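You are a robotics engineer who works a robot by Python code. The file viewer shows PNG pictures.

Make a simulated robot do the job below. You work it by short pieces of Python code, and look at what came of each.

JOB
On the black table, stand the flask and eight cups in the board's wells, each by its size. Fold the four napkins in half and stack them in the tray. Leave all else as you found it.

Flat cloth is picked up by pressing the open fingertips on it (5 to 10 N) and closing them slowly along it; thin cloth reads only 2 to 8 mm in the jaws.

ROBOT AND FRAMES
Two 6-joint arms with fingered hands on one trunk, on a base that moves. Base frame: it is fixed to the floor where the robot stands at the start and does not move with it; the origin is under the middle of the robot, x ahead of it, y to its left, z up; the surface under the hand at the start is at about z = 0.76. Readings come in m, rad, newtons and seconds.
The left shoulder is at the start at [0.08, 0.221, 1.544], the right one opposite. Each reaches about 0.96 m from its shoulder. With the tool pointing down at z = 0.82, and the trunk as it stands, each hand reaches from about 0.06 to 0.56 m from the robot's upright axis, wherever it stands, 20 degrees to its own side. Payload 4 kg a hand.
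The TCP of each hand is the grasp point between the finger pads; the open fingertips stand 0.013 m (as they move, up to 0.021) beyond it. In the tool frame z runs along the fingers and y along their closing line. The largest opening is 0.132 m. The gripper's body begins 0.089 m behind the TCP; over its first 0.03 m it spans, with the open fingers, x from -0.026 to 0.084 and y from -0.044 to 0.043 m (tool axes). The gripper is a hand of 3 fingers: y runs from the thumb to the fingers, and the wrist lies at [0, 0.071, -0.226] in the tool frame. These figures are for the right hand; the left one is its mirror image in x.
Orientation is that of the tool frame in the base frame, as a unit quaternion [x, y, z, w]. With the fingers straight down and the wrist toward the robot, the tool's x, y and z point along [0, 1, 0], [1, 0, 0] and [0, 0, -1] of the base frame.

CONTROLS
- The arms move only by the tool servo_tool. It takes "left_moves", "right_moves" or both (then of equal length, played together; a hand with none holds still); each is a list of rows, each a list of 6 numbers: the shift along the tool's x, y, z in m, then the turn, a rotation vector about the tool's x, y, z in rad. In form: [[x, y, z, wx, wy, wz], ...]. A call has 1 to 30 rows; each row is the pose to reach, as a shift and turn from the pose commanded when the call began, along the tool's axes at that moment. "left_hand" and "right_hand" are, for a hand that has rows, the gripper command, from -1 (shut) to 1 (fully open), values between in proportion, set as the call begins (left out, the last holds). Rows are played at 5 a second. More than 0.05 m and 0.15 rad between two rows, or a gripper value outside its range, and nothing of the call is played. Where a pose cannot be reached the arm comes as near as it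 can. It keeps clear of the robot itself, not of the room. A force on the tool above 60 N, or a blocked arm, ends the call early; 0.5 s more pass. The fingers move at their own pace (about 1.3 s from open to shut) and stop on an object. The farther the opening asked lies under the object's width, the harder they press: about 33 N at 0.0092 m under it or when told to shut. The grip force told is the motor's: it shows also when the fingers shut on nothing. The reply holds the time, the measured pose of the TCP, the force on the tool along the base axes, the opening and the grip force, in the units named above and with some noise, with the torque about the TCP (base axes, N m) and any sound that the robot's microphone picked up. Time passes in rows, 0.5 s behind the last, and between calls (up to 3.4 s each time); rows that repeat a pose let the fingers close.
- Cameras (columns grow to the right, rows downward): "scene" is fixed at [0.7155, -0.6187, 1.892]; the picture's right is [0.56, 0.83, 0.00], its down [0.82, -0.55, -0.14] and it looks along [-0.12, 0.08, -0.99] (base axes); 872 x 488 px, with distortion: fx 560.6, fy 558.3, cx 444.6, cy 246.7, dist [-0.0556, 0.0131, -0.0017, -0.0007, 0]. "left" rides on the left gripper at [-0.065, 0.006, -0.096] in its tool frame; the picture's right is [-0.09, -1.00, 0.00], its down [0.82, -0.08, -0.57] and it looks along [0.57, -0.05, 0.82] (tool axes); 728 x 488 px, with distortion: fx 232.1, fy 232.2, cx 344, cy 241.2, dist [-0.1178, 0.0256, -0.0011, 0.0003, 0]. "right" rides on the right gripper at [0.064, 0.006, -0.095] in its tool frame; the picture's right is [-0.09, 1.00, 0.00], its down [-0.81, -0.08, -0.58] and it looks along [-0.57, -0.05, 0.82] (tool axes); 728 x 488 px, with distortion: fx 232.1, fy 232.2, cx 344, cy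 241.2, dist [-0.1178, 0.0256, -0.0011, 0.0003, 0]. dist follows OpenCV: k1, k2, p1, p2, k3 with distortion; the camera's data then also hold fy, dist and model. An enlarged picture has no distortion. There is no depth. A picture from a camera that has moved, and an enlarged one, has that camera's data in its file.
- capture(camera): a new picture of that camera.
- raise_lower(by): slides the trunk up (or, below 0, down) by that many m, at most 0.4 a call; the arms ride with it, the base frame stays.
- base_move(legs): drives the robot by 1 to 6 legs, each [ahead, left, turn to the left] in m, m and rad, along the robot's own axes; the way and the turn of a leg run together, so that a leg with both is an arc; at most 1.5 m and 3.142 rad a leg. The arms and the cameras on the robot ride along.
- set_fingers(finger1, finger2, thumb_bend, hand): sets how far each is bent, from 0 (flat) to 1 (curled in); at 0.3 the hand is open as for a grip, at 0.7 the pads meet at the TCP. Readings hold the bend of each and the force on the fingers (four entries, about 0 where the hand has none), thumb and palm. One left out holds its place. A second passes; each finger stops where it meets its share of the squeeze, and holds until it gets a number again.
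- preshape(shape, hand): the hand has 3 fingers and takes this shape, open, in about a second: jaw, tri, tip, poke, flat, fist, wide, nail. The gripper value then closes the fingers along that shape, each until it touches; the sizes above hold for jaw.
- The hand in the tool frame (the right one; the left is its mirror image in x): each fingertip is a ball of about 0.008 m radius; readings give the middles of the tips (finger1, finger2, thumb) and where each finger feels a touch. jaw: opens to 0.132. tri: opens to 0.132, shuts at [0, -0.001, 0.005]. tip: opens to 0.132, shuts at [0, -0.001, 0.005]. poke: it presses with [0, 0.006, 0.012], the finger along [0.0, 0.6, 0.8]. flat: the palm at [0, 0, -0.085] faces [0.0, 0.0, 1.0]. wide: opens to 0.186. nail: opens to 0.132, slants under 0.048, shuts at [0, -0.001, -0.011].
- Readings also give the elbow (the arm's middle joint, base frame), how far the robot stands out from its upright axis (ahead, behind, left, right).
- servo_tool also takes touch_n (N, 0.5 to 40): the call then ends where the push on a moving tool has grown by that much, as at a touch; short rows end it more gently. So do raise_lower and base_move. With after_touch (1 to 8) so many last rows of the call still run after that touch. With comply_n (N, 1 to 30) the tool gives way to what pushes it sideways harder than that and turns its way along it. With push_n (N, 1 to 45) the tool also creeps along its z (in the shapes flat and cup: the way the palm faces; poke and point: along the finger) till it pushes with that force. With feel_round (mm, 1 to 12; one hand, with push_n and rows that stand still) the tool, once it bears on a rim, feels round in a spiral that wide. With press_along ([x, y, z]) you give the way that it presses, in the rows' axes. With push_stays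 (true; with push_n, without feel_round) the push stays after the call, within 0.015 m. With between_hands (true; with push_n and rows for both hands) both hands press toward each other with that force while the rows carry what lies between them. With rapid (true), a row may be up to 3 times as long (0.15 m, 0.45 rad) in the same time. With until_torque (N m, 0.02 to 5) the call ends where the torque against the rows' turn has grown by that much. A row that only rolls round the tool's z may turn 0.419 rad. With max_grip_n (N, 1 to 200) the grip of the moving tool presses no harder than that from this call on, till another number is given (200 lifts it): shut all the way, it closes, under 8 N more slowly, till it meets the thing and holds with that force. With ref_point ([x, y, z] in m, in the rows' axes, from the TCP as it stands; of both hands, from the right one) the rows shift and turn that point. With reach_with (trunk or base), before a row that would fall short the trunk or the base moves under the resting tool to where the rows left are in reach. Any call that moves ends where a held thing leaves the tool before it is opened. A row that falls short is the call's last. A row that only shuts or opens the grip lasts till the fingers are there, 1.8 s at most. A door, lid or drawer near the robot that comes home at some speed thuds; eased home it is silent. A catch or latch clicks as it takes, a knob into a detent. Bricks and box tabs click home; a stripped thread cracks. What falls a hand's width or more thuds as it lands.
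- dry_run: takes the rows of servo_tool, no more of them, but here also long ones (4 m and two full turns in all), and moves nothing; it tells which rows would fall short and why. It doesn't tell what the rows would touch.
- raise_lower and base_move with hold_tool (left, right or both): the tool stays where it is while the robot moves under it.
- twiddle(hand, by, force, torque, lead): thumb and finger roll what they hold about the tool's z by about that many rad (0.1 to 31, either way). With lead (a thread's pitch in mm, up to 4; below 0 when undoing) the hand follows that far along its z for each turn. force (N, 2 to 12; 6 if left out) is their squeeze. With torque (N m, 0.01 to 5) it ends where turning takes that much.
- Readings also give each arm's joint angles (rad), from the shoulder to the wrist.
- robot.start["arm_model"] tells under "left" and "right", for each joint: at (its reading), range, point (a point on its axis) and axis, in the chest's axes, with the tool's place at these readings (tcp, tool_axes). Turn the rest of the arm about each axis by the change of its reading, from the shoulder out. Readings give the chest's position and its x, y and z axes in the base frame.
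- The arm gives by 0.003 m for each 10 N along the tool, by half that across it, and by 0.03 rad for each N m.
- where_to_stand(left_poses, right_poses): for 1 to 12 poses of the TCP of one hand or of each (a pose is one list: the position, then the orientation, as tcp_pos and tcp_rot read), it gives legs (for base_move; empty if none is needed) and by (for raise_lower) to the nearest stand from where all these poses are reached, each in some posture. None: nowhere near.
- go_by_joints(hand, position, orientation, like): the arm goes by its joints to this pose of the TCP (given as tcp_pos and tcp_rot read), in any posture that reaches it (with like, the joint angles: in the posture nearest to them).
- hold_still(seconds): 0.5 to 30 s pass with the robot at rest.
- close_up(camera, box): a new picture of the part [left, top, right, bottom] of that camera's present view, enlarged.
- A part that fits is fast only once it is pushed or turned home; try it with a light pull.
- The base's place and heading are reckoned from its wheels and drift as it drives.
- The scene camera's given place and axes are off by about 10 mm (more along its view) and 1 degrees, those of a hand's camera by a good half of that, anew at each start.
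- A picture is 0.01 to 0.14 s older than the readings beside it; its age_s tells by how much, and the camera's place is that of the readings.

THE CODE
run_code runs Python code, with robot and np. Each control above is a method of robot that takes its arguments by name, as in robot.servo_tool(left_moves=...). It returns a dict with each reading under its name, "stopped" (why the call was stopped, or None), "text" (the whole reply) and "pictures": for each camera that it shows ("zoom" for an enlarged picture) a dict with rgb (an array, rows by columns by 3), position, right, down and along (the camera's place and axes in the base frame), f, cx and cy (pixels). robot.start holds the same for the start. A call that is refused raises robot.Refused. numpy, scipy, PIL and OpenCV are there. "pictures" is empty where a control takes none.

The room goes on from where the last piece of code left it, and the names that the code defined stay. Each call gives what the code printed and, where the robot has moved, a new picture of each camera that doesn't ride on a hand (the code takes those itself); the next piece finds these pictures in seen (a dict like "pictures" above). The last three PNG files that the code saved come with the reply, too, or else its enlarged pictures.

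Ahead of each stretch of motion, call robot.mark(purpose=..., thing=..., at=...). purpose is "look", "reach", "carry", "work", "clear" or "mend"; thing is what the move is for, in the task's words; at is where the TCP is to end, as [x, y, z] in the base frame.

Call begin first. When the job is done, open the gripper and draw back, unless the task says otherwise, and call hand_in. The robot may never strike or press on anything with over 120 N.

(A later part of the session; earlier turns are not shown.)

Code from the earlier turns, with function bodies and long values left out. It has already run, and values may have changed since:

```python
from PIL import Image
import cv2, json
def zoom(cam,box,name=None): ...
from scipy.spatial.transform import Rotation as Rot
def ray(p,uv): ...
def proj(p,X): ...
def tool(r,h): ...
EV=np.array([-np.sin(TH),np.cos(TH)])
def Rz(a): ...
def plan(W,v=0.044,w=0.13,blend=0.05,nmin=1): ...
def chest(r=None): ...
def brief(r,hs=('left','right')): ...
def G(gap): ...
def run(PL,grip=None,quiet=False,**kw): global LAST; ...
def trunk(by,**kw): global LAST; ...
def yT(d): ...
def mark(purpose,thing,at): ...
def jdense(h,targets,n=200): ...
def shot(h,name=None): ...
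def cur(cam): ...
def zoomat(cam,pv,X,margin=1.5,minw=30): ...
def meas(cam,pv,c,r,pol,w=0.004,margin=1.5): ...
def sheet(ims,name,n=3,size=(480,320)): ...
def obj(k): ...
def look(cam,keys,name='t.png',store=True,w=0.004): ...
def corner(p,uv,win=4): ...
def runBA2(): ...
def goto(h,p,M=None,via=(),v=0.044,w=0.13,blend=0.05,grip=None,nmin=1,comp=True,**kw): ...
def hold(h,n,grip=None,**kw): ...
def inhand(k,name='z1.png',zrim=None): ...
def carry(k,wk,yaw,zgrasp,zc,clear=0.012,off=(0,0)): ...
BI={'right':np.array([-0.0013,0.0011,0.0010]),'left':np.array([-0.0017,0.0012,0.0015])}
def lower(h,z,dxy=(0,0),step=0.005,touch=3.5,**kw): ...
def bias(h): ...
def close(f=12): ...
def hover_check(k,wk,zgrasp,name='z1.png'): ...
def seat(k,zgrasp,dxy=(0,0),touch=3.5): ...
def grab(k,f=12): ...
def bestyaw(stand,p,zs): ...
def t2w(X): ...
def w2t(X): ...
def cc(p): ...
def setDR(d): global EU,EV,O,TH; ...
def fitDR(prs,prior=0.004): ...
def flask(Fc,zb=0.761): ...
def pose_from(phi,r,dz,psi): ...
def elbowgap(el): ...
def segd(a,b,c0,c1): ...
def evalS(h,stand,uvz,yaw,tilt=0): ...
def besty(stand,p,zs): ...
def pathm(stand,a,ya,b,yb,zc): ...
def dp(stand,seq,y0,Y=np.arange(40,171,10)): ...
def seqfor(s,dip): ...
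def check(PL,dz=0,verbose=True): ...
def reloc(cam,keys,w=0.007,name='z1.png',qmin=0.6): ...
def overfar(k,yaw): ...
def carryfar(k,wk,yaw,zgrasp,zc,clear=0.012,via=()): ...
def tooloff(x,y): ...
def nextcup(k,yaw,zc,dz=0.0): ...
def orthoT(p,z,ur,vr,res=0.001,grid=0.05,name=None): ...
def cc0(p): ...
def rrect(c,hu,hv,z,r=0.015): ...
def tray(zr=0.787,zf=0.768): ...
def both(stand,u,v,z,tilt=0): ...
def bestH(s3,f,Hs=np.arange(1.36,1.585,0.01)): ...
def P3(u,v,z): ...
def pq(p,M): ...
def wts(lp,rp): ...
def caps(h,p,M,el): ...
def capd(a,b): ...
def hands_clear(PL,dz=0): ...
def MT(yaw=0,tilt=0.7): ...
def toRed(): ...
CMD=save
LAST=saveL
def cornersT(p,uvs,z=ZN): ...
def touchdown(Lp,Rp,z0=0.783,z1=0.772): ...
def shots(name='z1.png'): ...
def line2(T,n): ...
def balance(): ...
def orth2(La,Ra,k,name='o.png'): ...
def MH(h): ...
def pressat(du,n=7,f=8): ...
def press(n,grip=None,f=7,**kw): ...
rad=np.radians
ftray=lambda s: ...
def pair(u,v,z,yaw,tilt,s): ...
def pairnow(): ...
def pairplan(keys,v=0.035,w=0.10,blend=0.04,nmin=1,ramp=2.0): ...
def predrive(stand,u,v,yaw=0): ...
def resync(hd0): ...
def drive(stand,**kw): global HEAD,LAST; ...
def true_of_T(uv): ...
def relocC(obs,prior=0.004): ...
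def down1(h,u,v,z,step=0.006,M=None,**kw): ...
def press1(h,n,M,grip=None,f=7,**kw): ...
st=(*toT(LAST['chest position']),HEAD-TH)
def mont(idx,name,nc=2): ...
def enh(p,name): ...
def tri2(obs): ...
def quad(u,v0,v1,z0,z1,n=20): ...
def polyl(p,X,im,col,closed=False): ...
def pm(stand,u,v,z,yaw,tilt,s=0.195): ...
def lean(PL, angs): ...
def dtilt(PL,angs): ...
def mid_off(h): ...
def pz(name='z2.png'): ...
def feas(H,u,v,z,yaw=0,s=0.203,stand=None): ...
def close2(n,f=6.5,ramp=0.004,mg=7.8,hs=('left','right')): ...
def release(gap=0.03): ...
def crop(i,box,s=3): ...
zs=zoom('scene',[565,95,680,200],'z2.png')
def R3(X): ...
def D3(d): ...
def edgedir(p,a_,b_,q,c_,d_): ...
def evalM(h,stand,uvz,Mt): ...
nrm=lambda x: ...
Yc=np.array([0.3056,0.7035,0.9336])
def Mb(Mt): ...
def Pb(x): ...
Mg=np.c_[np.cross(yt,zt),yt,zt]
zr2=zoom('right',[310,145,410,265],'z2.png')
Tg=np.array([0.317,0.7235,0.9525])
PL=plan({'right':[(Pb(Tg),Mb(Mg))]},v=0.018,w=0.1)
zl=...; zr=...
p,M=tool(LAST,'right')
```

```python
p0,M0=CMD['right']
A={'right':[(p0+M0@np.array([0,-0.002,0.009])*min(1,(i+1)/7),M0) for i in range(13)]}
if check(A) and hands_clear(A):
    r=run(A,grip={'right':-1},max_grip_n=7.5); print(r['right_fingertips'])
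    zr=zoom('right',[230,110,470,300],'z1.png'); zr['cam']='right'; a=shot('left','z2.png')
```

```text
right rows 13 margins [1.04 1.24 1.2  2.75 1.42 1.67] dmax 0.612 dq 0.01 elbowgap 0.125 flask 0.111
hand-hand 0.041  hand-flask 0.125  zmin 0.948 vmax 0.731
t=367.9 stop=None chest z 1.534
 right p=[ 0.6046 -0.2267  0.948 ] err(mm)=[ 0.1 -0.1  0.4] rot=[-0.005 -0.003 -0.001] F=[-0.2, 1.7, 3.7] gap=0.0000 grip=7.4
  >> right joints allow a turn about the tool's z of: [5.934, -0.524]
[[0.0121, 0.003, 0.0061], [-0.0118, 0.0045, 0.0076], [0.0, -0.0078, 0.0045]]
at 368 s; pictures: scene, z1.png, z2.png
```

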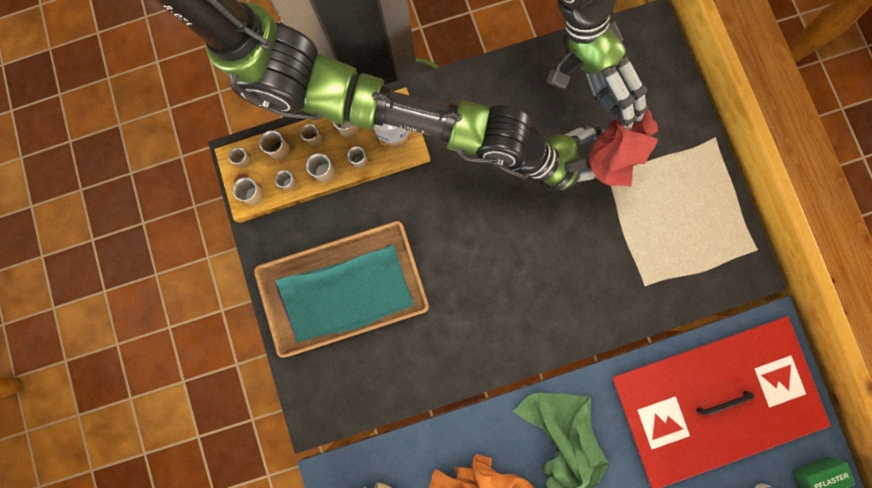

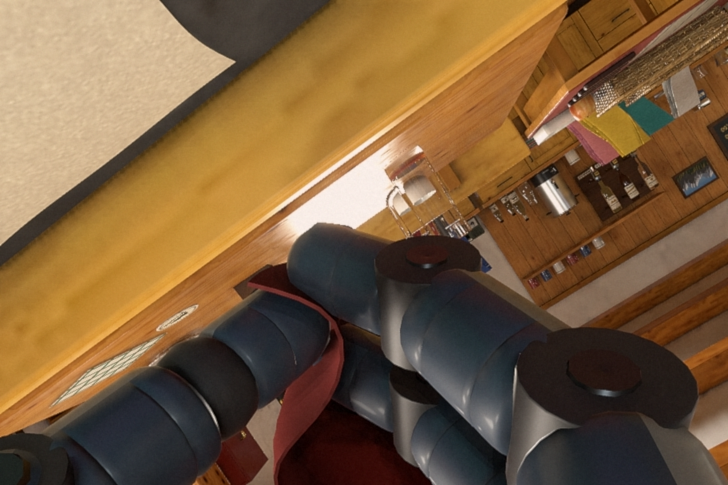

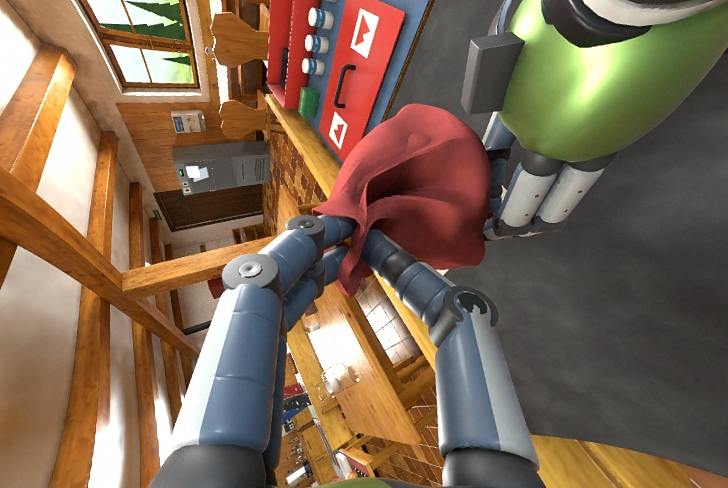

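```python
def Mz(az,el,roll):
    # tool z: azimuth (deg from +u), depression el; roll 0: tool y horizontal, to the right of z (camera on top for the right hand)
    z=np.array([np.cos(rad(az))*np.cos(rad(el)),np.sin(rad(az))*np.cos(rad(el)),-np.sin(rad(el))]); y=np.array([np.sin(rad(az)),-np.cos(rad(az)),0])
    y=Rot.from_rotvec(z*rad(roll)).apply(y); return np.c_[np.cross(y,z),y,z]
print(Mz(90,35,0).round(2), np.degrees(Rot.from_matrix(Mg.T@Mz(90,35,0)).as_rotvec()).round())
for P_ in ([0.33,0.56,1.04],[0.33,0.55,1.11],[0.36,0.55,1.11]):
  for az in (90,70,55):
    print(P_,az,[(el,roll,evalM('right',(*st,1.534),P_,Mz(az,el,roll))[0]) for el in(20,35) for roll in(-90,-60,-30,0)])
print(evalM('right',(*st,1.534),[0.33,0.55,1.11],Mz(70,30,-20)))
```

```text
[[ 0.    1.    0.  ]
 [ 0.57 -0.    0.82]
 [ 0.82  0.   -0.57]] [  9. -14. 152.]
[0.33, 0.56, 1.04] 90 [(20, -90, 0.57), (20, -60, 0.32), (20, -30, 0.19), (20, 0, 0.18), (35, -90, 0.3), (35, -60, 0.11), (35, -30, 0.05), (35, 0, 0.13)]
[0.33, 0.56, 1.04] 70 [(20, -90, 0.54), (20, -60, 0.59), (20, -30, 0.55), (20, 0, 0.59), (35, -90, 0.37), (35, -60, 0.3), (35, -30, 0.35), (35, 0, 0.5)]
[0.33, 0.56, 1.04] 55 [(20, -90, 0.52), (20, -60, 0.54), (20, -30, 0.6), (20, 0, 0.57), (35, -90, 0.38), (35, -60, 0.44), (35, -30, 0.54), (35, 0, 0.58)]
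[0.33, 0.55, 1.11] 90 [(20, -90, 0.37), (20, -60, 0.14), (20, -30, 0.06), (20, 0, 0.1), (35, -90, 0.09), (35, -60, -0.08), (35, -30, -0.1), (35, 0, 0.03)]
[0.33, 0.55, 1.11] 70 [(20, -90, 0.34), (20, -60, 0.4), (20, -30, 0.41), (20, 0, 0.51), (35, -90, 0.15), (35, -60, 0.1), (35, -30, 0.19), (35, 0, 0.39)]
[0.33, 0.55, 1.11] 55 [(20, -90, 0.32), (20, -60, 0.34), (20, -30, 0.39), (20, 0, 0.47), (35, -90, 0.17), (35, -60, 0.23), (35, -30, 0.35), (35, 0, 0.38)]
[0.36, 0.55, 1.11] 90 [(20, -90, 0.34), (20, -60, 0.12), (20, -30, 0.03), (20, 0, 0.07), (35, -90, 0.08), (35, -60, -0.09), (35, -30, -0.12), (35, 0, -0.0)]
[0.36, 0.55, 1.11] 70 [(20, -90, 0.4), (20, -60, 0.38), (20, -30, 0.37), (20, 0, 0.46), (35, -90, 0.14), (35, -60, 0.08), (35, -30, 0.15), (35, 0, 0.34)]
[0.36, 0.55, 1.11] 55 [(20, -90, 0.36), (20, -60, 0.39), (20, -30, 0.44), (20, 0, 0.52), (35, -90, 0.17), (35, -60, 0.21), (35, -30, 0.38), (35, 0, 0.44)]
(0.31, array([-0.39, -0.18,  0.  ,  2.11,  0.96, -1.7 ,  0.47]))
at 368 s; pictures: none, as the robot has not moved
```

```python
PL=plan({'right':[(Pb([0.325,0.64,0.975]),Mb(Mz(88,28,-95))),(Pb([0.33,0.57,1.04]),Mb(Mz(72,30,-10)))],'left':[(P3(0.315,0.705,1.08)-BI['left'],MT(18,56))]},v=0.02,w=0.14,blend=0.05)
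print([round(float(np.linalg.norm(l[0]-r_[0])),3) for l,r_ in zip(PL['left'],PL['right'])])
if check(PL) and hands_clear(PL):
    mark('mend','red napkin',Pb([0.33,0.55,1.11]))
    run(PL); print(LAST['right_fingertips']); a,b=shots('z1.png'); zoom('scene',[480,90,680,240],'z2.png')
```

```text
[0.152, 0.148, 0.144, 0.141, 0.139, 0.137, 0.136, 0.135, 0.134, 0.133, 0.133, 0.132, 0.132, 0.132, 0.132, 0.133, 0.135, 0.137, 0.139, 0.141, 0.142]
right rows 21 margins [1.05 0.99 0.71 1.8  0.44 1.71] dmax 0.608 dq 0.11 elbowgap 0.095 flask 0.112
left rows 21 margins [1.83 0.66 0.13 2.83 0.36 2.9 ] dmax 0.329 dq 0.00 elbowgap 0.022 flask 0.298
hand-hand 0.041  hand-flask 0.126  zmin 0.949 vmax 0.727
t=372.6 stop=None chest z 1.534
 right p=[ 0.5704 -0.3854  1.0401] err(mm)=[-1.2 -0.3  0.1] rot=[-0.001 -0.012 -0.002] F=[-1.2, 1.9, -1.9] gap=0.0000 grip=7.5
 left p=[ 0.5932 -0.2491  1.0792] err(mm)=[-1.2  1.6 -1.8] rot=[-0.001 -0.01  -0.005] F=[-2.1, -0.2, -2.8] gap=0.0000 grip=7.5
  >> left joints allow a turn about the tool's z of: [2.967, -0.524] | right joints allow a turn about the tool's z of: [2.094, -3.665]
[[0.0125, 0.0025, 0.0062], [-0.0123, 0.0021, 0.006], [0.0002, -0.0069, 0.0058]]
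at 374 s; pictures: scene, z1.png, z2.png
```

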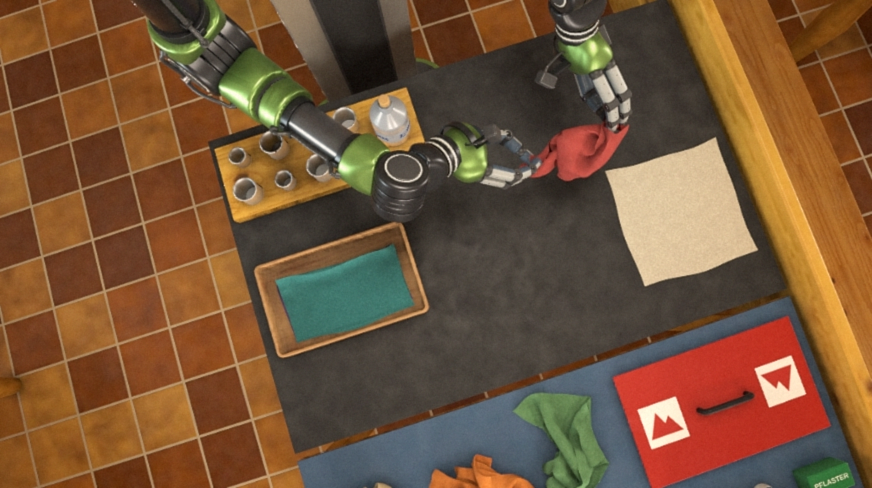

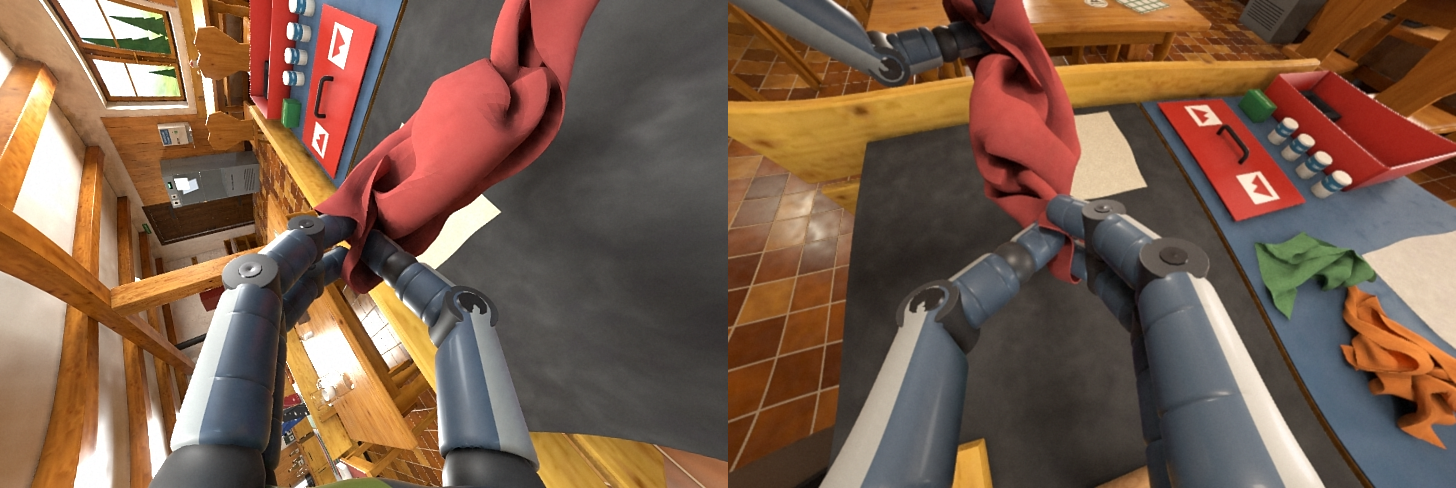

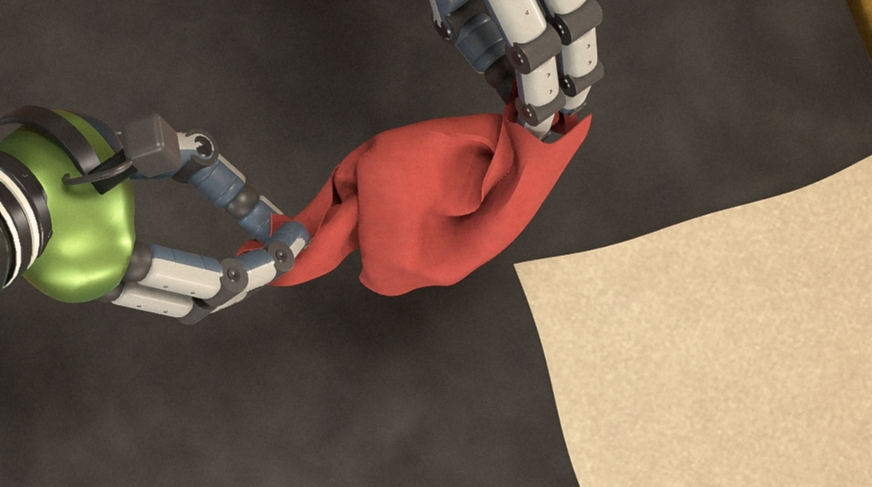

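```python
pl,Ml=CMD['left']
PL=plan({'right':[(Pb([0.33,0.55,1.11]),Mb(Mz(70,30,0)))],'left':[(pl+Ml@[0,0,-0.02]+np.array([*(EV*0.03),0]),MT(22,52)),(P3(0.315,0.80,1.04)-BI['left'],MT(25,47))]},v=0.016,w=0.1,blend=0.02)
PL={h:[CMD[h]]*2+PL[h] for h in PL}
if check(PL) and hands_clear(PL):
    run(PL,grip={'left':G(0.05)}); print(LAST['right_fingertips']); a,b=shots('z1.png'); zs=zoom('scene',[470,110,630,240],'z2.png')
```

```text
right rows 11 margins [1.46 0.95 0.5  1.7  0.43 2.33] dmax 0.491 dq 0.04 elbowgap 0.087 flask 0.169
left rows 11 margins [1.53 0.66 0.13 2.83 0.21 2.9 ] dmax 0.386 dq 0.06 elbowgap 0.015 flask 0.267
hand-hand 0.069  hand-flask 0.181  zmin 1.040 vmax 0.800
t=377.9 stop=None chest z 1.534
 right p=[ 0.565  -0.4043  1.1105] err(mm)=[-1.1 -0.   0.5] rot=[-0.004 -0.006 -0.007] F=[-1.0, 1.7, -1.9] gap=0.0000 grip=7.4
 left p=[ 0.6198 -0.1589  1.0392] err(mm)=[-1.1  0.6 -1.8] rot=[-0.003 -0.01  -0.006] F=[-2.2, -0.6, -2.3] gap=0.0501 grip=0.0
  >> left joints allow a turn about the tool's z of: [2.618, -1.571] | right joints allow a turn about the tool's z of: [4.014, -4.014]
[[0.0125, 0.0025, 0.0062], [-0.0123, 0.0021, 0.006], [0.0002, -0.0069, 0.0058]]
at 380 s; pictures: scene, z1.png, z2.png
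```

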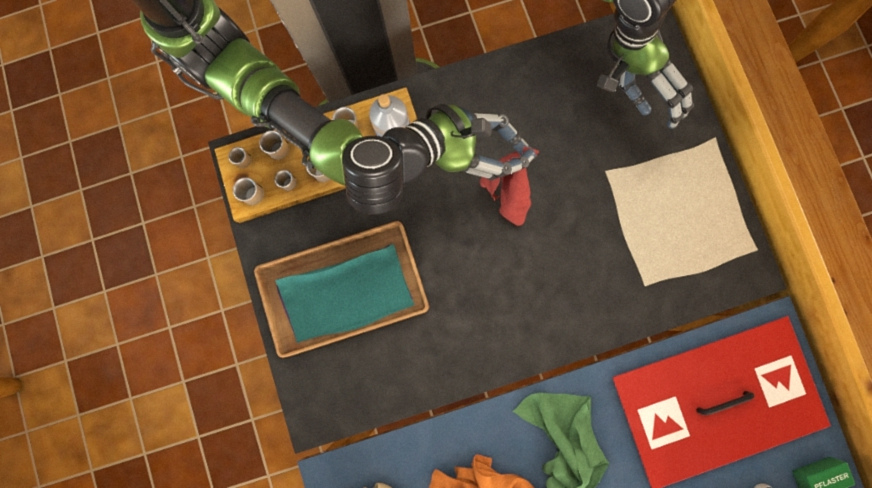

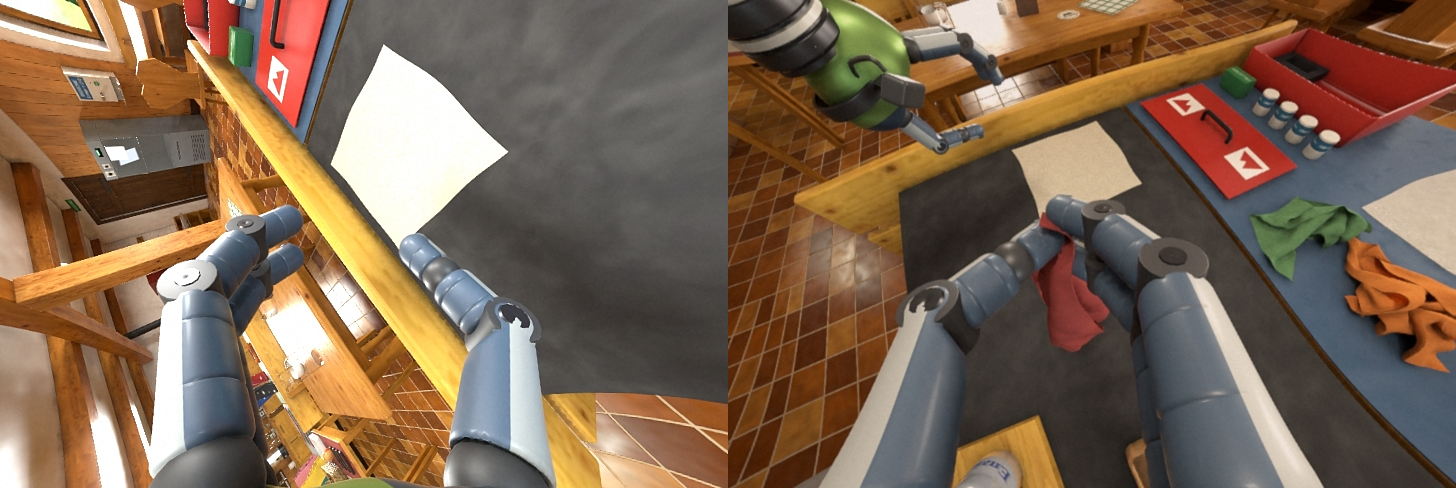

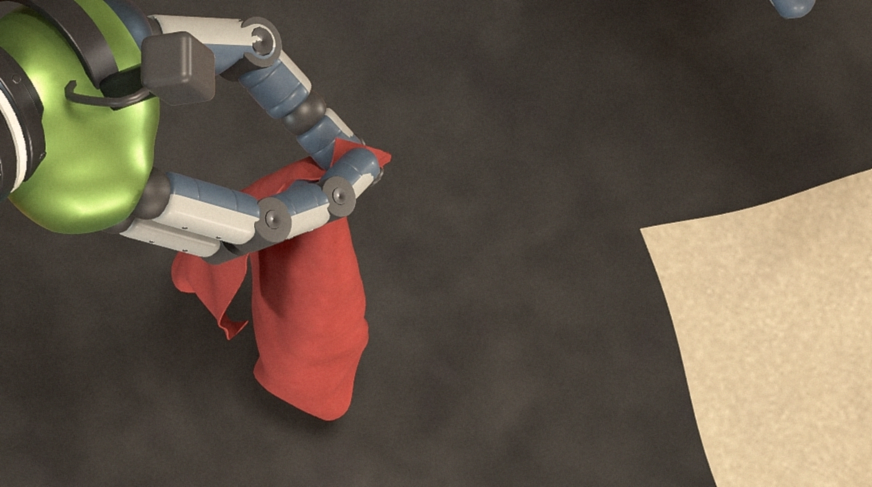

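```python
zr=zoom('right',[270,235,420,365],'z1.png'); zr['cam']='right'; zs=zoom('scene',[465,145,565,235],'z2.png')
```

```text
at 380 s; pictures: z1.png, z2.png
```

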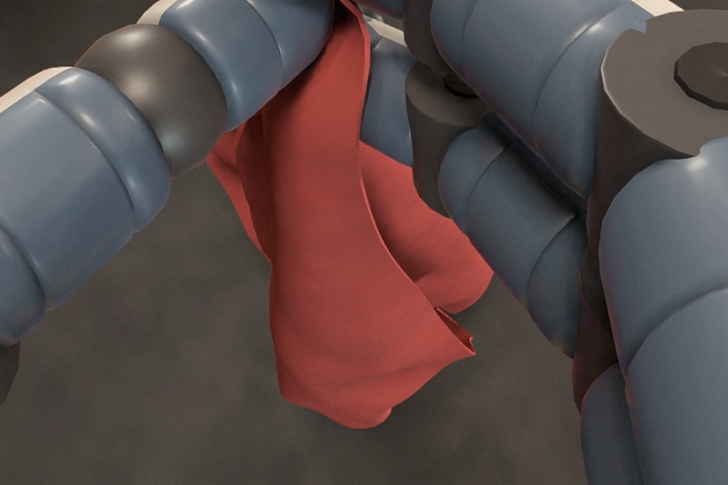

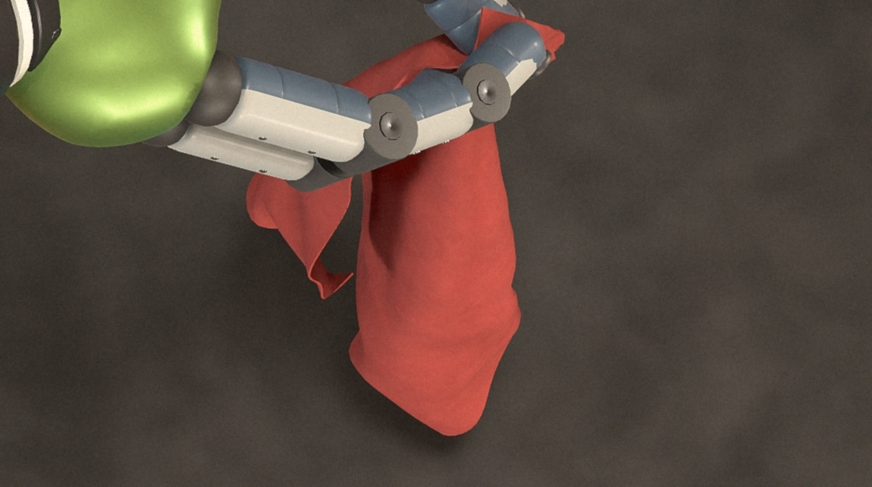

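```python
g=R3(np.array(LAST['right_tcp_pos']))
for l,s in [((473,355),(322,297)),((437,310),(353,274)),((362,427),(258,222)),((390,412),(278,229)),((470,305),(352,355)),((470,305),(455,435)),((282,398),(250,185))]:
    X,e=tri2([(zr,l),(zs,s)]); print(l,s,X,e,'dist %.3f'%np.linalg.norm(X-g))
q0=np.array(LAST['left_joint angles']); C=np.array([0.345,0.53,0.93]); best=[]
for az in range(-110,-19,10):
  for el in range(0,61,10):
    for roll in range(-180,180,20):
      Mt=Mz(az,el,roll); ax=Mt@np.array([0.42,-0.03,0.91])
      for dist in (0.30,):
        cam=C-ax*dist; P_=cam-Mt@np.array([-0.065,0.006,-0.096])
        if P_[2]<0.86 or abs(ax[2])>0.45: continue
        m,q=evalM('left',(*st,1.534),P_,Mt)
        if m>0.12: best.append((round(float(np.abs(q-q0)[[0,1,3,4,5,6]]@np.array([1,1,1,.6,.6,.4])),2),az,el,roll,m,P_.round(2).tolist(),ax.round(2).tolist()))
for b_ in sorted(best)[:12]: print(b_)
```

```text
(473, 355) (322, 297) [0.3424 0.5137 0.9158] [0.0037, 0.0037] dist 0.198
(437, 310) (353, 274) [0.3371 0.5298 0.9046] [0.0014, 0.0014] dist 0.207
(362, 427) (258, 222) [0.2976 0.5089 0.8592] [0.0041, 0.0041] dist 0.257
(390, 412) (278, 229) [0.311  0.5094 0.8986] [0.0042, 0.0042] dist 0.216
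(470, 305) (352, 355) [0.3531 0.5301 0.8429] [0.0003, 0.0003] dist 0.269
(470, 305) (455, 435) [0.3699 0.5556 0.7325] [0.0195, 0.0195] dist 0.380
(282, 398) (250, 185) [0.2398 0.5396 0.6593] [0.0012, 0.0012] dist 0.460
(1.41, -70, 30, -80, 0.22, [0.23, 0.66, 1.01], [0.67, -0.62, -0.42])
(1.52, -80, 40, -60, 0.36, [0.26, 0.67, 1.02], [0.51, -0.74, -0.44])
(1.67, -80, 30, -80, 0.17, [0.26, 0.67, 1.01], [0.55, -0.72, -0.42])
(1.76, -90, 40, -60, 0.3, [0.29, 0.68, 1.02], [0.38, -0.82, -0.44])
(1.94, -90, 30, -80, 0.13, [0.28, 0.69, 1.01], [0.42, -0.81, -0.42])
(1.94, -70, 20, -80, 0.25, [0.23, 0.67, 0.98], [0.69, -0.67, -0.27])
(1.94, -70, 30, -60, 0.13, [0.24, 0.67, 0.99], [0.66, -0.7, -0.3])
(1.99, -100, 40, -60, 0.27, [0.32, 0.69, 1.02], [0.23, -0.87, -0.44])
(2.04, -80, 40, -40, 0.24, [0.28, 0.68, 1.01], [0.44, -0.83, -0.35])
(2.05, -80, 30, -60, 0.37, [0.26, 0.69, 0.99], [0.53, -0.8, -0.3])
(2.16, -80, 20, -80, 0.2, [0.26, 0.69, 0.98], [0.56, -0.78, -0.27])
(2.27, -90, 30, -60, 0.32, [0.29, 0.7, 0.99], [0.38, -0.88, -0.3])
at 380 s; pictures: none, as the robot has not moved
```

```python
W={'left':jdense('left',[(Pb([0.26,0.70,0.99]),Mb(Mz(-80,30,-60)))])}
PL=plan(W,v=0.04,w=0.14,blend=0.005)
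print([np.round(R3(p),2).tolist() for p,M in PL['left']])
if check(PL) and hands_clear(PL):
    mark('mend','red napkin',Pb([0.26,0.70,0.99]))
    run(PL,grip={'left':G(0.08)}); a=shot('left','z1.png')
```

```text
[[0.32, 0.8, 1.04], [0.32, 0.79, 1.03], [0.33, 0.78, 1.03], [0.33, 0.76, 1.03], [0.33, 0.75, 1.02], [0.33, 0.74, 1.02], [0.33, 0.73, 1.02], [0.33, 0.72, 1.02], [0.33, 0.72, 1.02], [0.32, 0.71, 1.01], [0.31, 0.7, 1.01], [0.31, 0.7, 1.01], [0.3, 0.69, 1.01], [0.29, 0.69, 1.01], [0.28, 0.69, 1.0], [0.27, 0.7, 1.0], [0.26, 0.7, 0.99], [0.26, 0.7, 0.99]]
left rows 18 margins [1.22 0.85 0.34 2.34 0.21 0.46] dmax 0.492 dq 0.15 elbowgap 0.038 flask 0.250
hand-hand 0.115  hand-flask 0.209  zmin 0.990 vmax 0.797
t=384.3 stop=None chest z 1.534
 left p=[ 0.5401 -0.2398  0.9886] err(mm)=[-0.6  0.9 -1.4] rot=[-0.    -0.003 -0.006] F=[-1.5, -1.4, -0.5] gap=0.0801 grip=0.1
  >> left joints allow a turn about the tool's z of: [0.349, -0.698]
at 384 s; pictures: scene, z1.png
```

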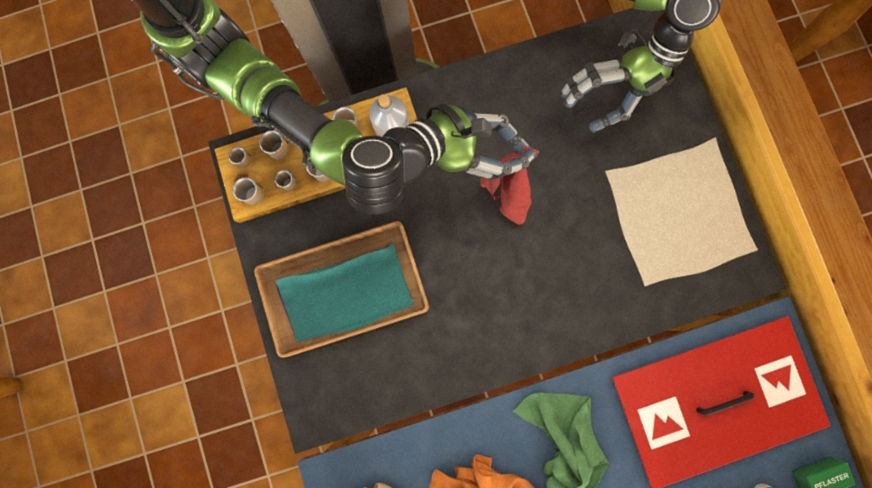

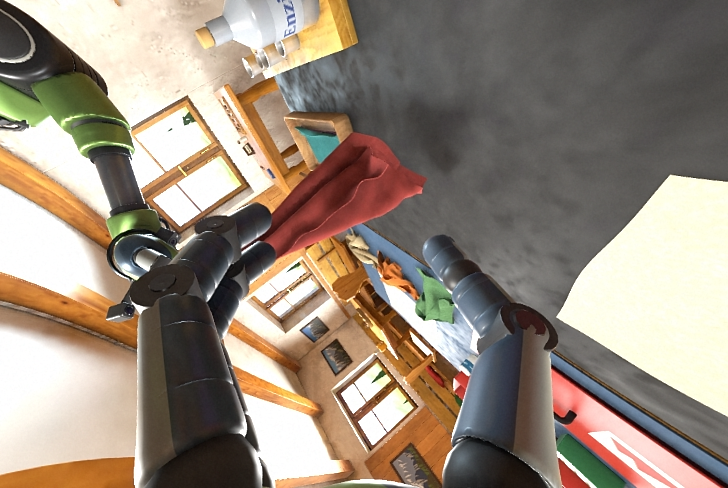

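```python
zl=zoom('left',[255,110,455,270]); zl['cam']='left'
def upright(p,name,scale=1.0,boost=1.5):
    c=cc(p); dn=np.array([0,0,-1.]); ang=np.degrees(np.arctan2(dn@c['right'],dn@c['down']))
    h,w=p['rgb'].shape[:2]; S=int(np.hypot(h,w)*scale); Mx=cv2.getRotationMatrix2D((w/2,h/2),-ang,scale); Mx[:,2]+=[S/2-w/2,S/2-h/2]
    im=cv2.warpAffine(p['rgb'],Mx,(S,S),flags=cv2.INTER_CUBIC); im=(255*(im/255.)**(1/boost)).astype(np.uint8)
    Image.fromarray(im).save(name); Mi=cv2.invertAffineTransform(Mx); return lambda x,y:tuple(Mi@[x,y,1])
inv=upright(zl,'z1.png',1.2); Image.fromarray(zl['rgb']).save('z2.png')
```

```text
at 384 s; pictures: z1.png, z2.png
```

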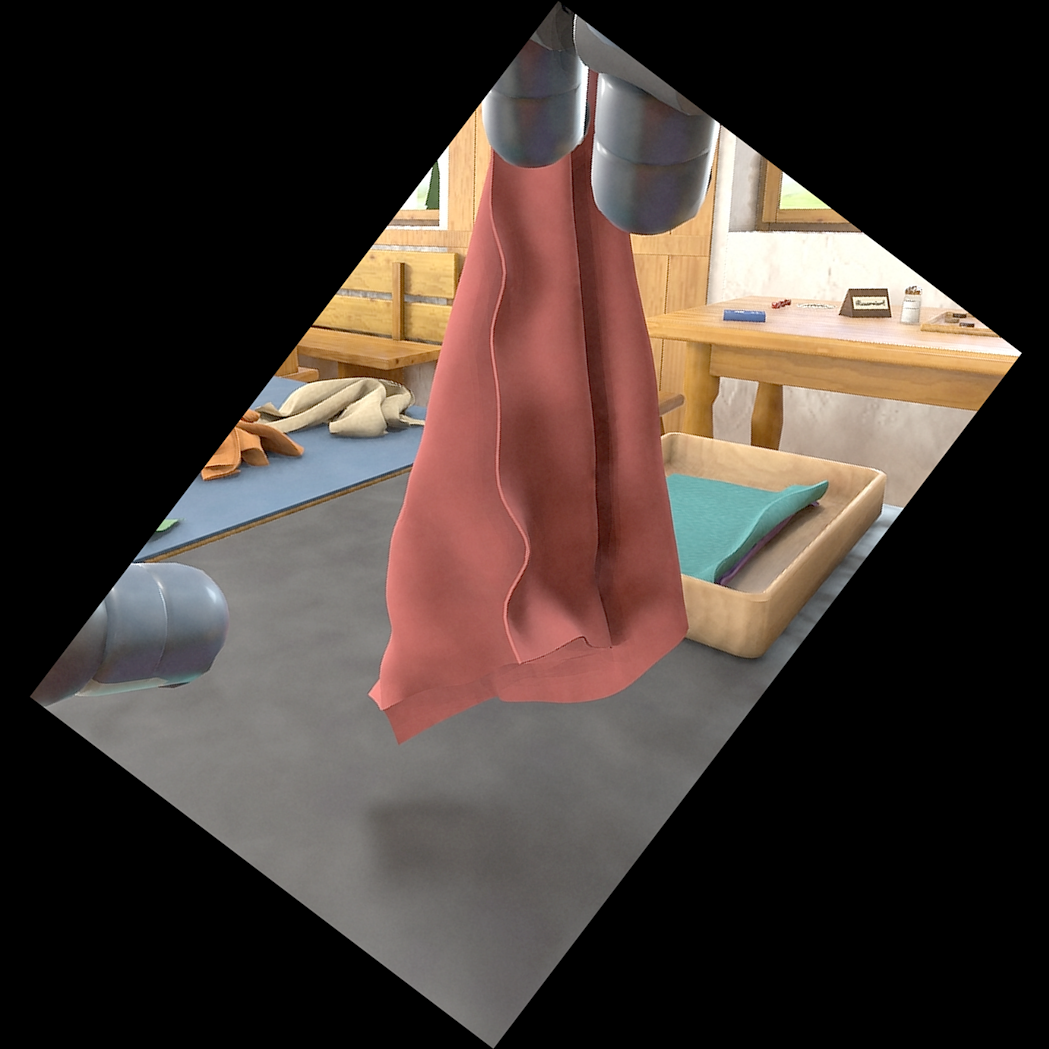

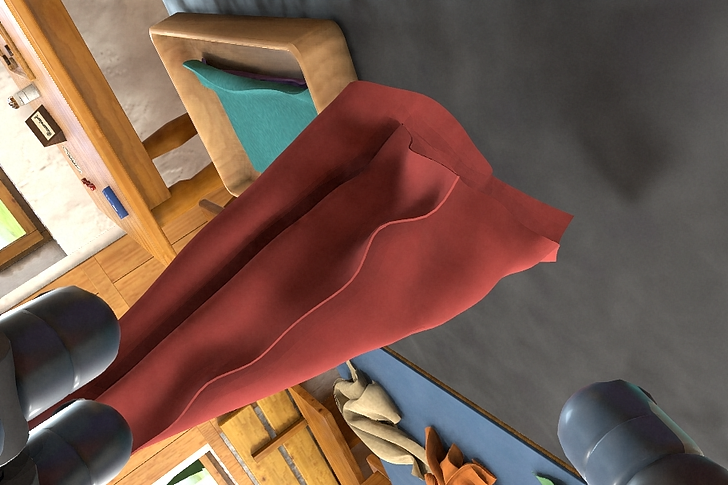

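```python
def onsphere(p,uv,c,R):
    cam=cc(p); o=np.array(cam['position']); d=ray(cam,np.array([uv],float))[0]; d/=np.linalg.norm(d); c=Pb(c); b_=d@(c-o); disc=b_**2-((o-c)@(o-c)-R*R)
    if disc<0: return 'closest %.3f'%np.sqrt((o-c)@(o-c)-b_**2),R3(o+d*b_).round(3)
    return [R3(o+d*(b_+s*np.sqrt(disc))).round(3) for s in(-1,1)]
for nm,pt in [('low',(398,743)),('low2',(370,693)),('low3',(383,710)),('right',(688,630)),('X',(520,662)),('fold',(610,646)),('bulge',(497,690))]:
    uv=inv(*pt)
    c_=[(tri2([(zl,uv),(zs,s)]),s) for s in [(455,435),(352,355),(520,315),(258,222),(322,297),(353,274),(480,418),(248,205)]]
    c_=[(X.tolist(),e[0],s,round(float(np.linalg.norm(X-g)),3)) for (X,e),s in c_ if e[0]<0.006]
    print(nm,np.round(uv),c_)
print(onsphere(zl,inv(520,662),g,0.22),onsphere(zl,inv(520,662),g,0.21),g)
z4=zoom('left',[335,125,435,215]); z4['cam']='left'; inv4=upright(z4,'z1.png',1.2)
```

```text
low [573. 216.] [([0.3836, 0.5626, 0.7925], 0.0021, (455, 435), 0.323), ([0.3539, 0.5945, 0.8245], 0.0015, (520, 315), 0.291), ([0.3795, 0.5707, 0.7991], 0.0045, (480, 418), 0.316)]
low2 [554. 260.] [([0.3908, 0.5633, 0.8133], 0.0039, (455, 435), 0.304), ([0.3605, 0.5946, 0.8418], 0.0037, (520, 315), 0.274), ([0.3866, 0.5712, 0.819], 0.0014, (480, 418), 0.298)]
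low3 [558. 243.] [([0.3878, 0.5625, 0.8062], 0.0011, (455, 435), 0.31), ([0.3578, 0.5941, 0.8359], 0.0013, (520, 315), 0.28), ([0.3837, 0.5706, 0.8121], 0.0014, (480, 418), 0.304)]
right [352.  81.] [([0.2885, 0.5088, 0.8582], 0.0049, (248, 205), 0.259)]
X [458. 176.] [([0.3476, 0.5299, 0.8303], 0.004, (352, 355), 0.282), ([0.3292, 0.5427, 0.8435], 0.0046, (353, 274), 0.267)]
fold [402. 125.] []
bulge [488. 177.] [([0.3497, 0.5343, 0.8186], 0.0009, (352, 355), 0.293)]
('closest 0.226', array([0.267, 0.648, 0.917])) ('closest 0.226', array([0.267, 0.648, 0.917])) [0.329  0.5497 1.1105]
at 384 s; pictures: z1.png
```

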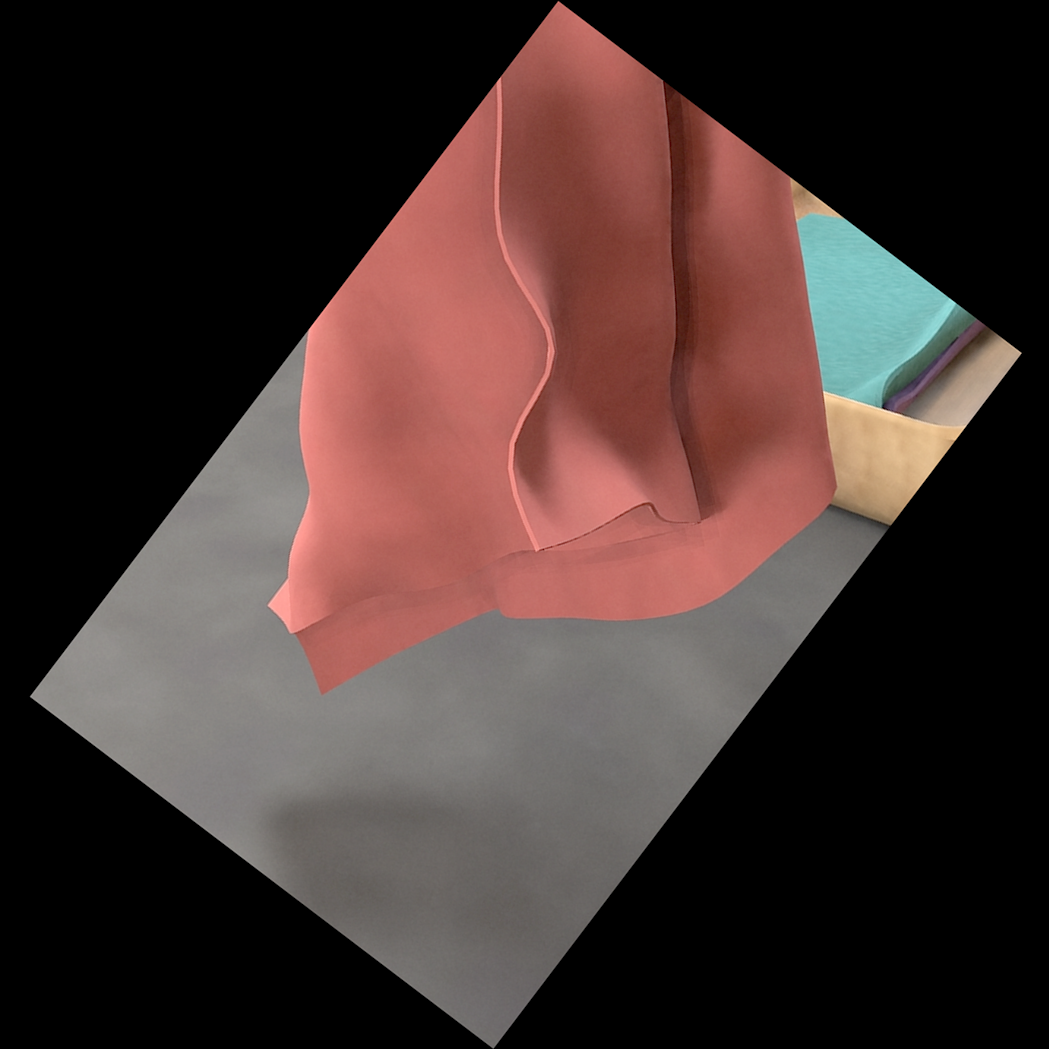

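```python
zr2=zoom('right',[280,215,360,295]); zr2['cam']='right'
im=np.ascontiguousarray((255*(zr2['rgb']/255.)**(1/1.5)).astype(np.uint8))
def rayline(p,uv,d0,d1,n=30):
    cam=cc(p); o=np.array(cam['position']); d=ray(cam,np.array([uv],float))[0]; d/=np.linalg.norm(d); return o+np.linspace(d0,d1,n)[:,None]*d
LX=rayline(z4,inv4(539,549),0.24,0.40,17); LF=rayline(z4,inv4(700,521),0.24,0.40,17)
for L_,col in((LX,(0,255,0)),(LF,(0,255,255))):
    polyl(zr2,L_,im,col)
    for X_,uv in zip(L_,proj(cc(zr2),L_)): cv2.circle(im,tuple(np.round(uv).astype(int)),2,col,-1)
Image.fromarray(im).save('z1.png')
print(np.c_[[R3(x) for x in LX],np.linalg.norm(LX-Pb(g),axis=1),proj(cc(zr2),LX)].round(3))
print(np.c_[[R3(x) for x in LF],np.linalg.norm(LF-Pb(g),axis=1)].round(3))
im=np.ascontiguousarray(zs['rgb'].copy()); polyl(zs,LX,im,(0,255,0)); polyl(zs,LF,im,(0,255,255)); Image.fromarray(im).save('z2.png')
```

```text
[[  0.292   0.61    0.889   0.232 314.687 395.998]
 [  0.296   0.603   0.884   0.235 347.484 420.857]
 [  0.301   0.596   0.879   0.238 379.851 445.389]
 [  0.305   0.588   0.874   0.241 411.796 469.602]
 [  0.31    0.581   0.869   0.245 443.327 493.501]
 [  0.315   0.574   0.863   0.249 474.453 517.093]
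 [  0.319   0.567   0.858   0.253 505.18  540.383]
 [  0.324   0.56    0.853   0.258 535.517 563.377]
 [  0.328   0.552   0.848   0.263 565.471 586.081]
 [  0.333   0.545   0.843   0.268 595.05  608.5  ]
 [  0.338   0.538   0.838   0.273 624.259 630.639]
 [  0.342   0.531   0.833   0.279 653.107 652.504]
 [  0.347   0.523   0.827   0.285 681.599 674.1  ]
 [  0.351   0.516   0.822   0.291 709.742 695.432]
 [  0.356   0.509   0.817   0.297 737.544 716.504]
 [  0.361   0.502   0.812   0.304 765.009 737.321]
 [  0.365   0.494   0.807   0.311 792.144 757.888]]
[[0.272 0.595 0.895 0.227]
 [0.276 0.587 0.89  0.23 ]
 [0.28  0.579 0.885 0.232]
 [0.283 0.572 0.881 0.235]
 [0.287 0.564 0.876 0.239]
 [0.291 0.556 0.871 0.243]
 [0.295 0.548 0.866 0.247]
 [0.298 0.54  0.861 0.252]
 [0.302 0.532 0.856 0.256]
 [0.306 0.525 0.851 0.262]
 [0.31  0.517 0.846 0.267]
 [0.314 0.509 0.841 0.273]
 [0.317 0.501 0.836 0.279]
 [0.321 0.493 0.832 0.285]
 [0.325 0.485 0.827 0.291]
 [0.329 0.477 0.822 0.298]
 [0.333 0.47  0.817 0.304]]
at 384 s; pictures: z1.png, z2.png
```

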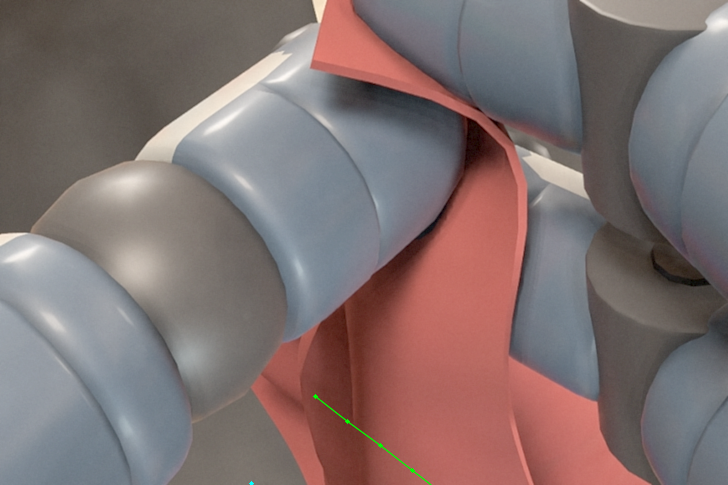

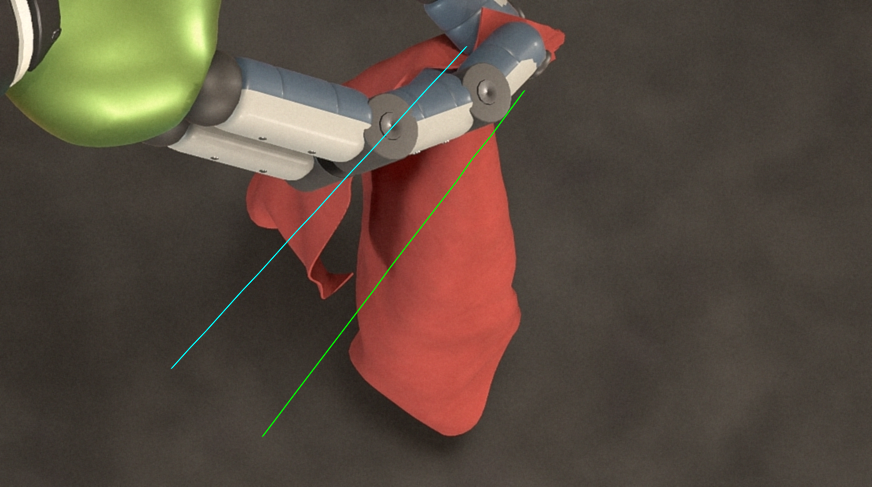

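```python
print(Mz(-80,30,180).round(2), LAST['left_joint angles'])
for az in (-100,-85,-70,-55,-40):
    print(az,'top',[(el,evalM('left',(*st,1.534),[0.292,0.592,0.905],Mz(az,el,180))[0]) for el in(0,15,30,45,60)],'bottom',[(el,evalM('left',(*st,1.534),[0.292,0.592,0.905],Mz(az,el,0))[0]) for el in(0,15,30,45,60)])
for P_ in ([0.292,0.592,0.905],[0.36,0.50,0.93],[0.40,0.45,0.94],[0.30,0.45,0.94]):
    print(P_,[(az,el,evalM('left',(*st,1.534),P_,Mz(az,el,180))[0]) for az in(-95,-80,-65) for el in(15,30,45)])
print(evalM('left',(*st,1.534),[0.292,0.592,0.905],Mz(-70,30,180)))
```

```text
[[-0.09  0.98  0.15]
 [ 0.49  0.17 -0.85]
 [-0.87 -0.   -0.5 ]] [0.667, -0.182, 0.0, 1.854, 0.529, -1.655, -2.56]
-100 top [(0, -1), (15, -1), (30, -0.32), (45, -0.33), (60, -0.32)] bottom [(0, 0.04), (15, 0.45), (30, 0.5), (45, 0.47), (60, 0.41)]
-85 top [(0, -1), (15, -0.24), (30, -0.29), (45, -0.29), (60, -0.28)] bottom [(0, 0.24), (15, 0.5), (30, 0.44), (45, 0.36), (60, 0.19)]
-70 top [(0, -1), (15, -0.21), (30, -0.21), (45, -0.2), (60, -0.19)] bottom [(0, 0.42), (15, 0.49), (30, 0.17), (45, 0.04), (60, -0.13)]
-55 top [(0, -0.11), (15, -0.11), (30, -0.08), (45, -0.06), (60, -0.06)] bottom [(0, 0.31), (15, -0.0), (30, -0.21), (45, -0.07), (60, 0.33)]
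-40 top [(0, -0.01), (15, 0.04), (30, 0.09), (45, 0.12), (60, 0.1)] bottom [(0, 0.03), (15, -0.27), (30, -0.11), (45, 0.07), (60, 0.33)]
[0.292, 0.592, 0.905] [(-95, 15, -0.19), (-95, 30, -0.31), (-95, 45, -0.32), (-80, 15, -0.24), (-80, 30, -0.27), (-80, 45, -0.26), (-65, 15, -0.18), (-65, 30, -0.17), (-65, 45, -0.16)]
[0.36, 0.5, 0.93] [(-95, 15, -0.1), (-95, 30, -0.23), (-95, 45, -0.25), (-80, 15, -0.12), (-80, 30, -0.13), (-80, 45, -0.14), (-65, 15, 0.01), (-65, 30, 0.02), (-65, 45, 0.01)]
[0.4, 0.45, 0.94] [(-95, 15, -1), (-95, 30, -0.13), (-95, 45, -0.17), (-80, 15, -0.02), (-80, 30, -0.04), (-80, 45, -0.06), (-65, 15, 0.13), (-65, 30, 0.14), (-65, 45, 0.11)]
[0.3, 0.45, 0.94] [(-95, 15, -0.24), (-95, 30, -0.24), (-95, 45, -0.24), (-80, 15, -0.11), (-80, 30, -0.09), (-80, 45, -0.1), (-65, 15, 0.08), (-65, 30, 0.1), (-65, 45, 0.1)]
(-0.21, array([ 0.34, -0.  ,  0.  ,  1.26,  0.73, -2.22, -0.46]))
at 384 s; pictures: none, as the robot has not moved
```

```python
Mg=Mz(-95,25,0); Tg=np.array([0.29,0.587,0.907]); Tp=Tg-0.078*Mg[:,2]
print(evalM('left',(*st,1.534),Tp,Mg),evalM('left',(*st,1.534),Tg,Mg))
PL=plan({'left':[(Pb(Tp),Mb(Mg))]},v=0.025,w=0.13)
zA,invA=z4,inv4; zB,invB=zl,inv
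if check(PL) and hands_clear(PL):
    mark('mend','red napkin',Pb(Tg))
    run(PL,grip={'left':G(0.036)}); a=shot('left','z2.png'); zl=zoom('left',[230,70,470,300]); zl['cam']='left'; inv=upright(zl,'z1.png',1.2)
```

```text
(0.42, array([ 0.58, -0.01,  0.  ,  1.33,  1.23, -1.59,  2.57])) (0.48, array([ 0.43, -0.11,  0.  ,  1.32,  1.27, -1.42,  2.52]))
left rows 11 margins [ 1.22  0.97  0.72  1.64  0.38 -0.11] dmax 0.612 dq 6.16 elbowgap 0.080 flask 0.250
at 384 s; pictures: none, as the robot has not moved
```

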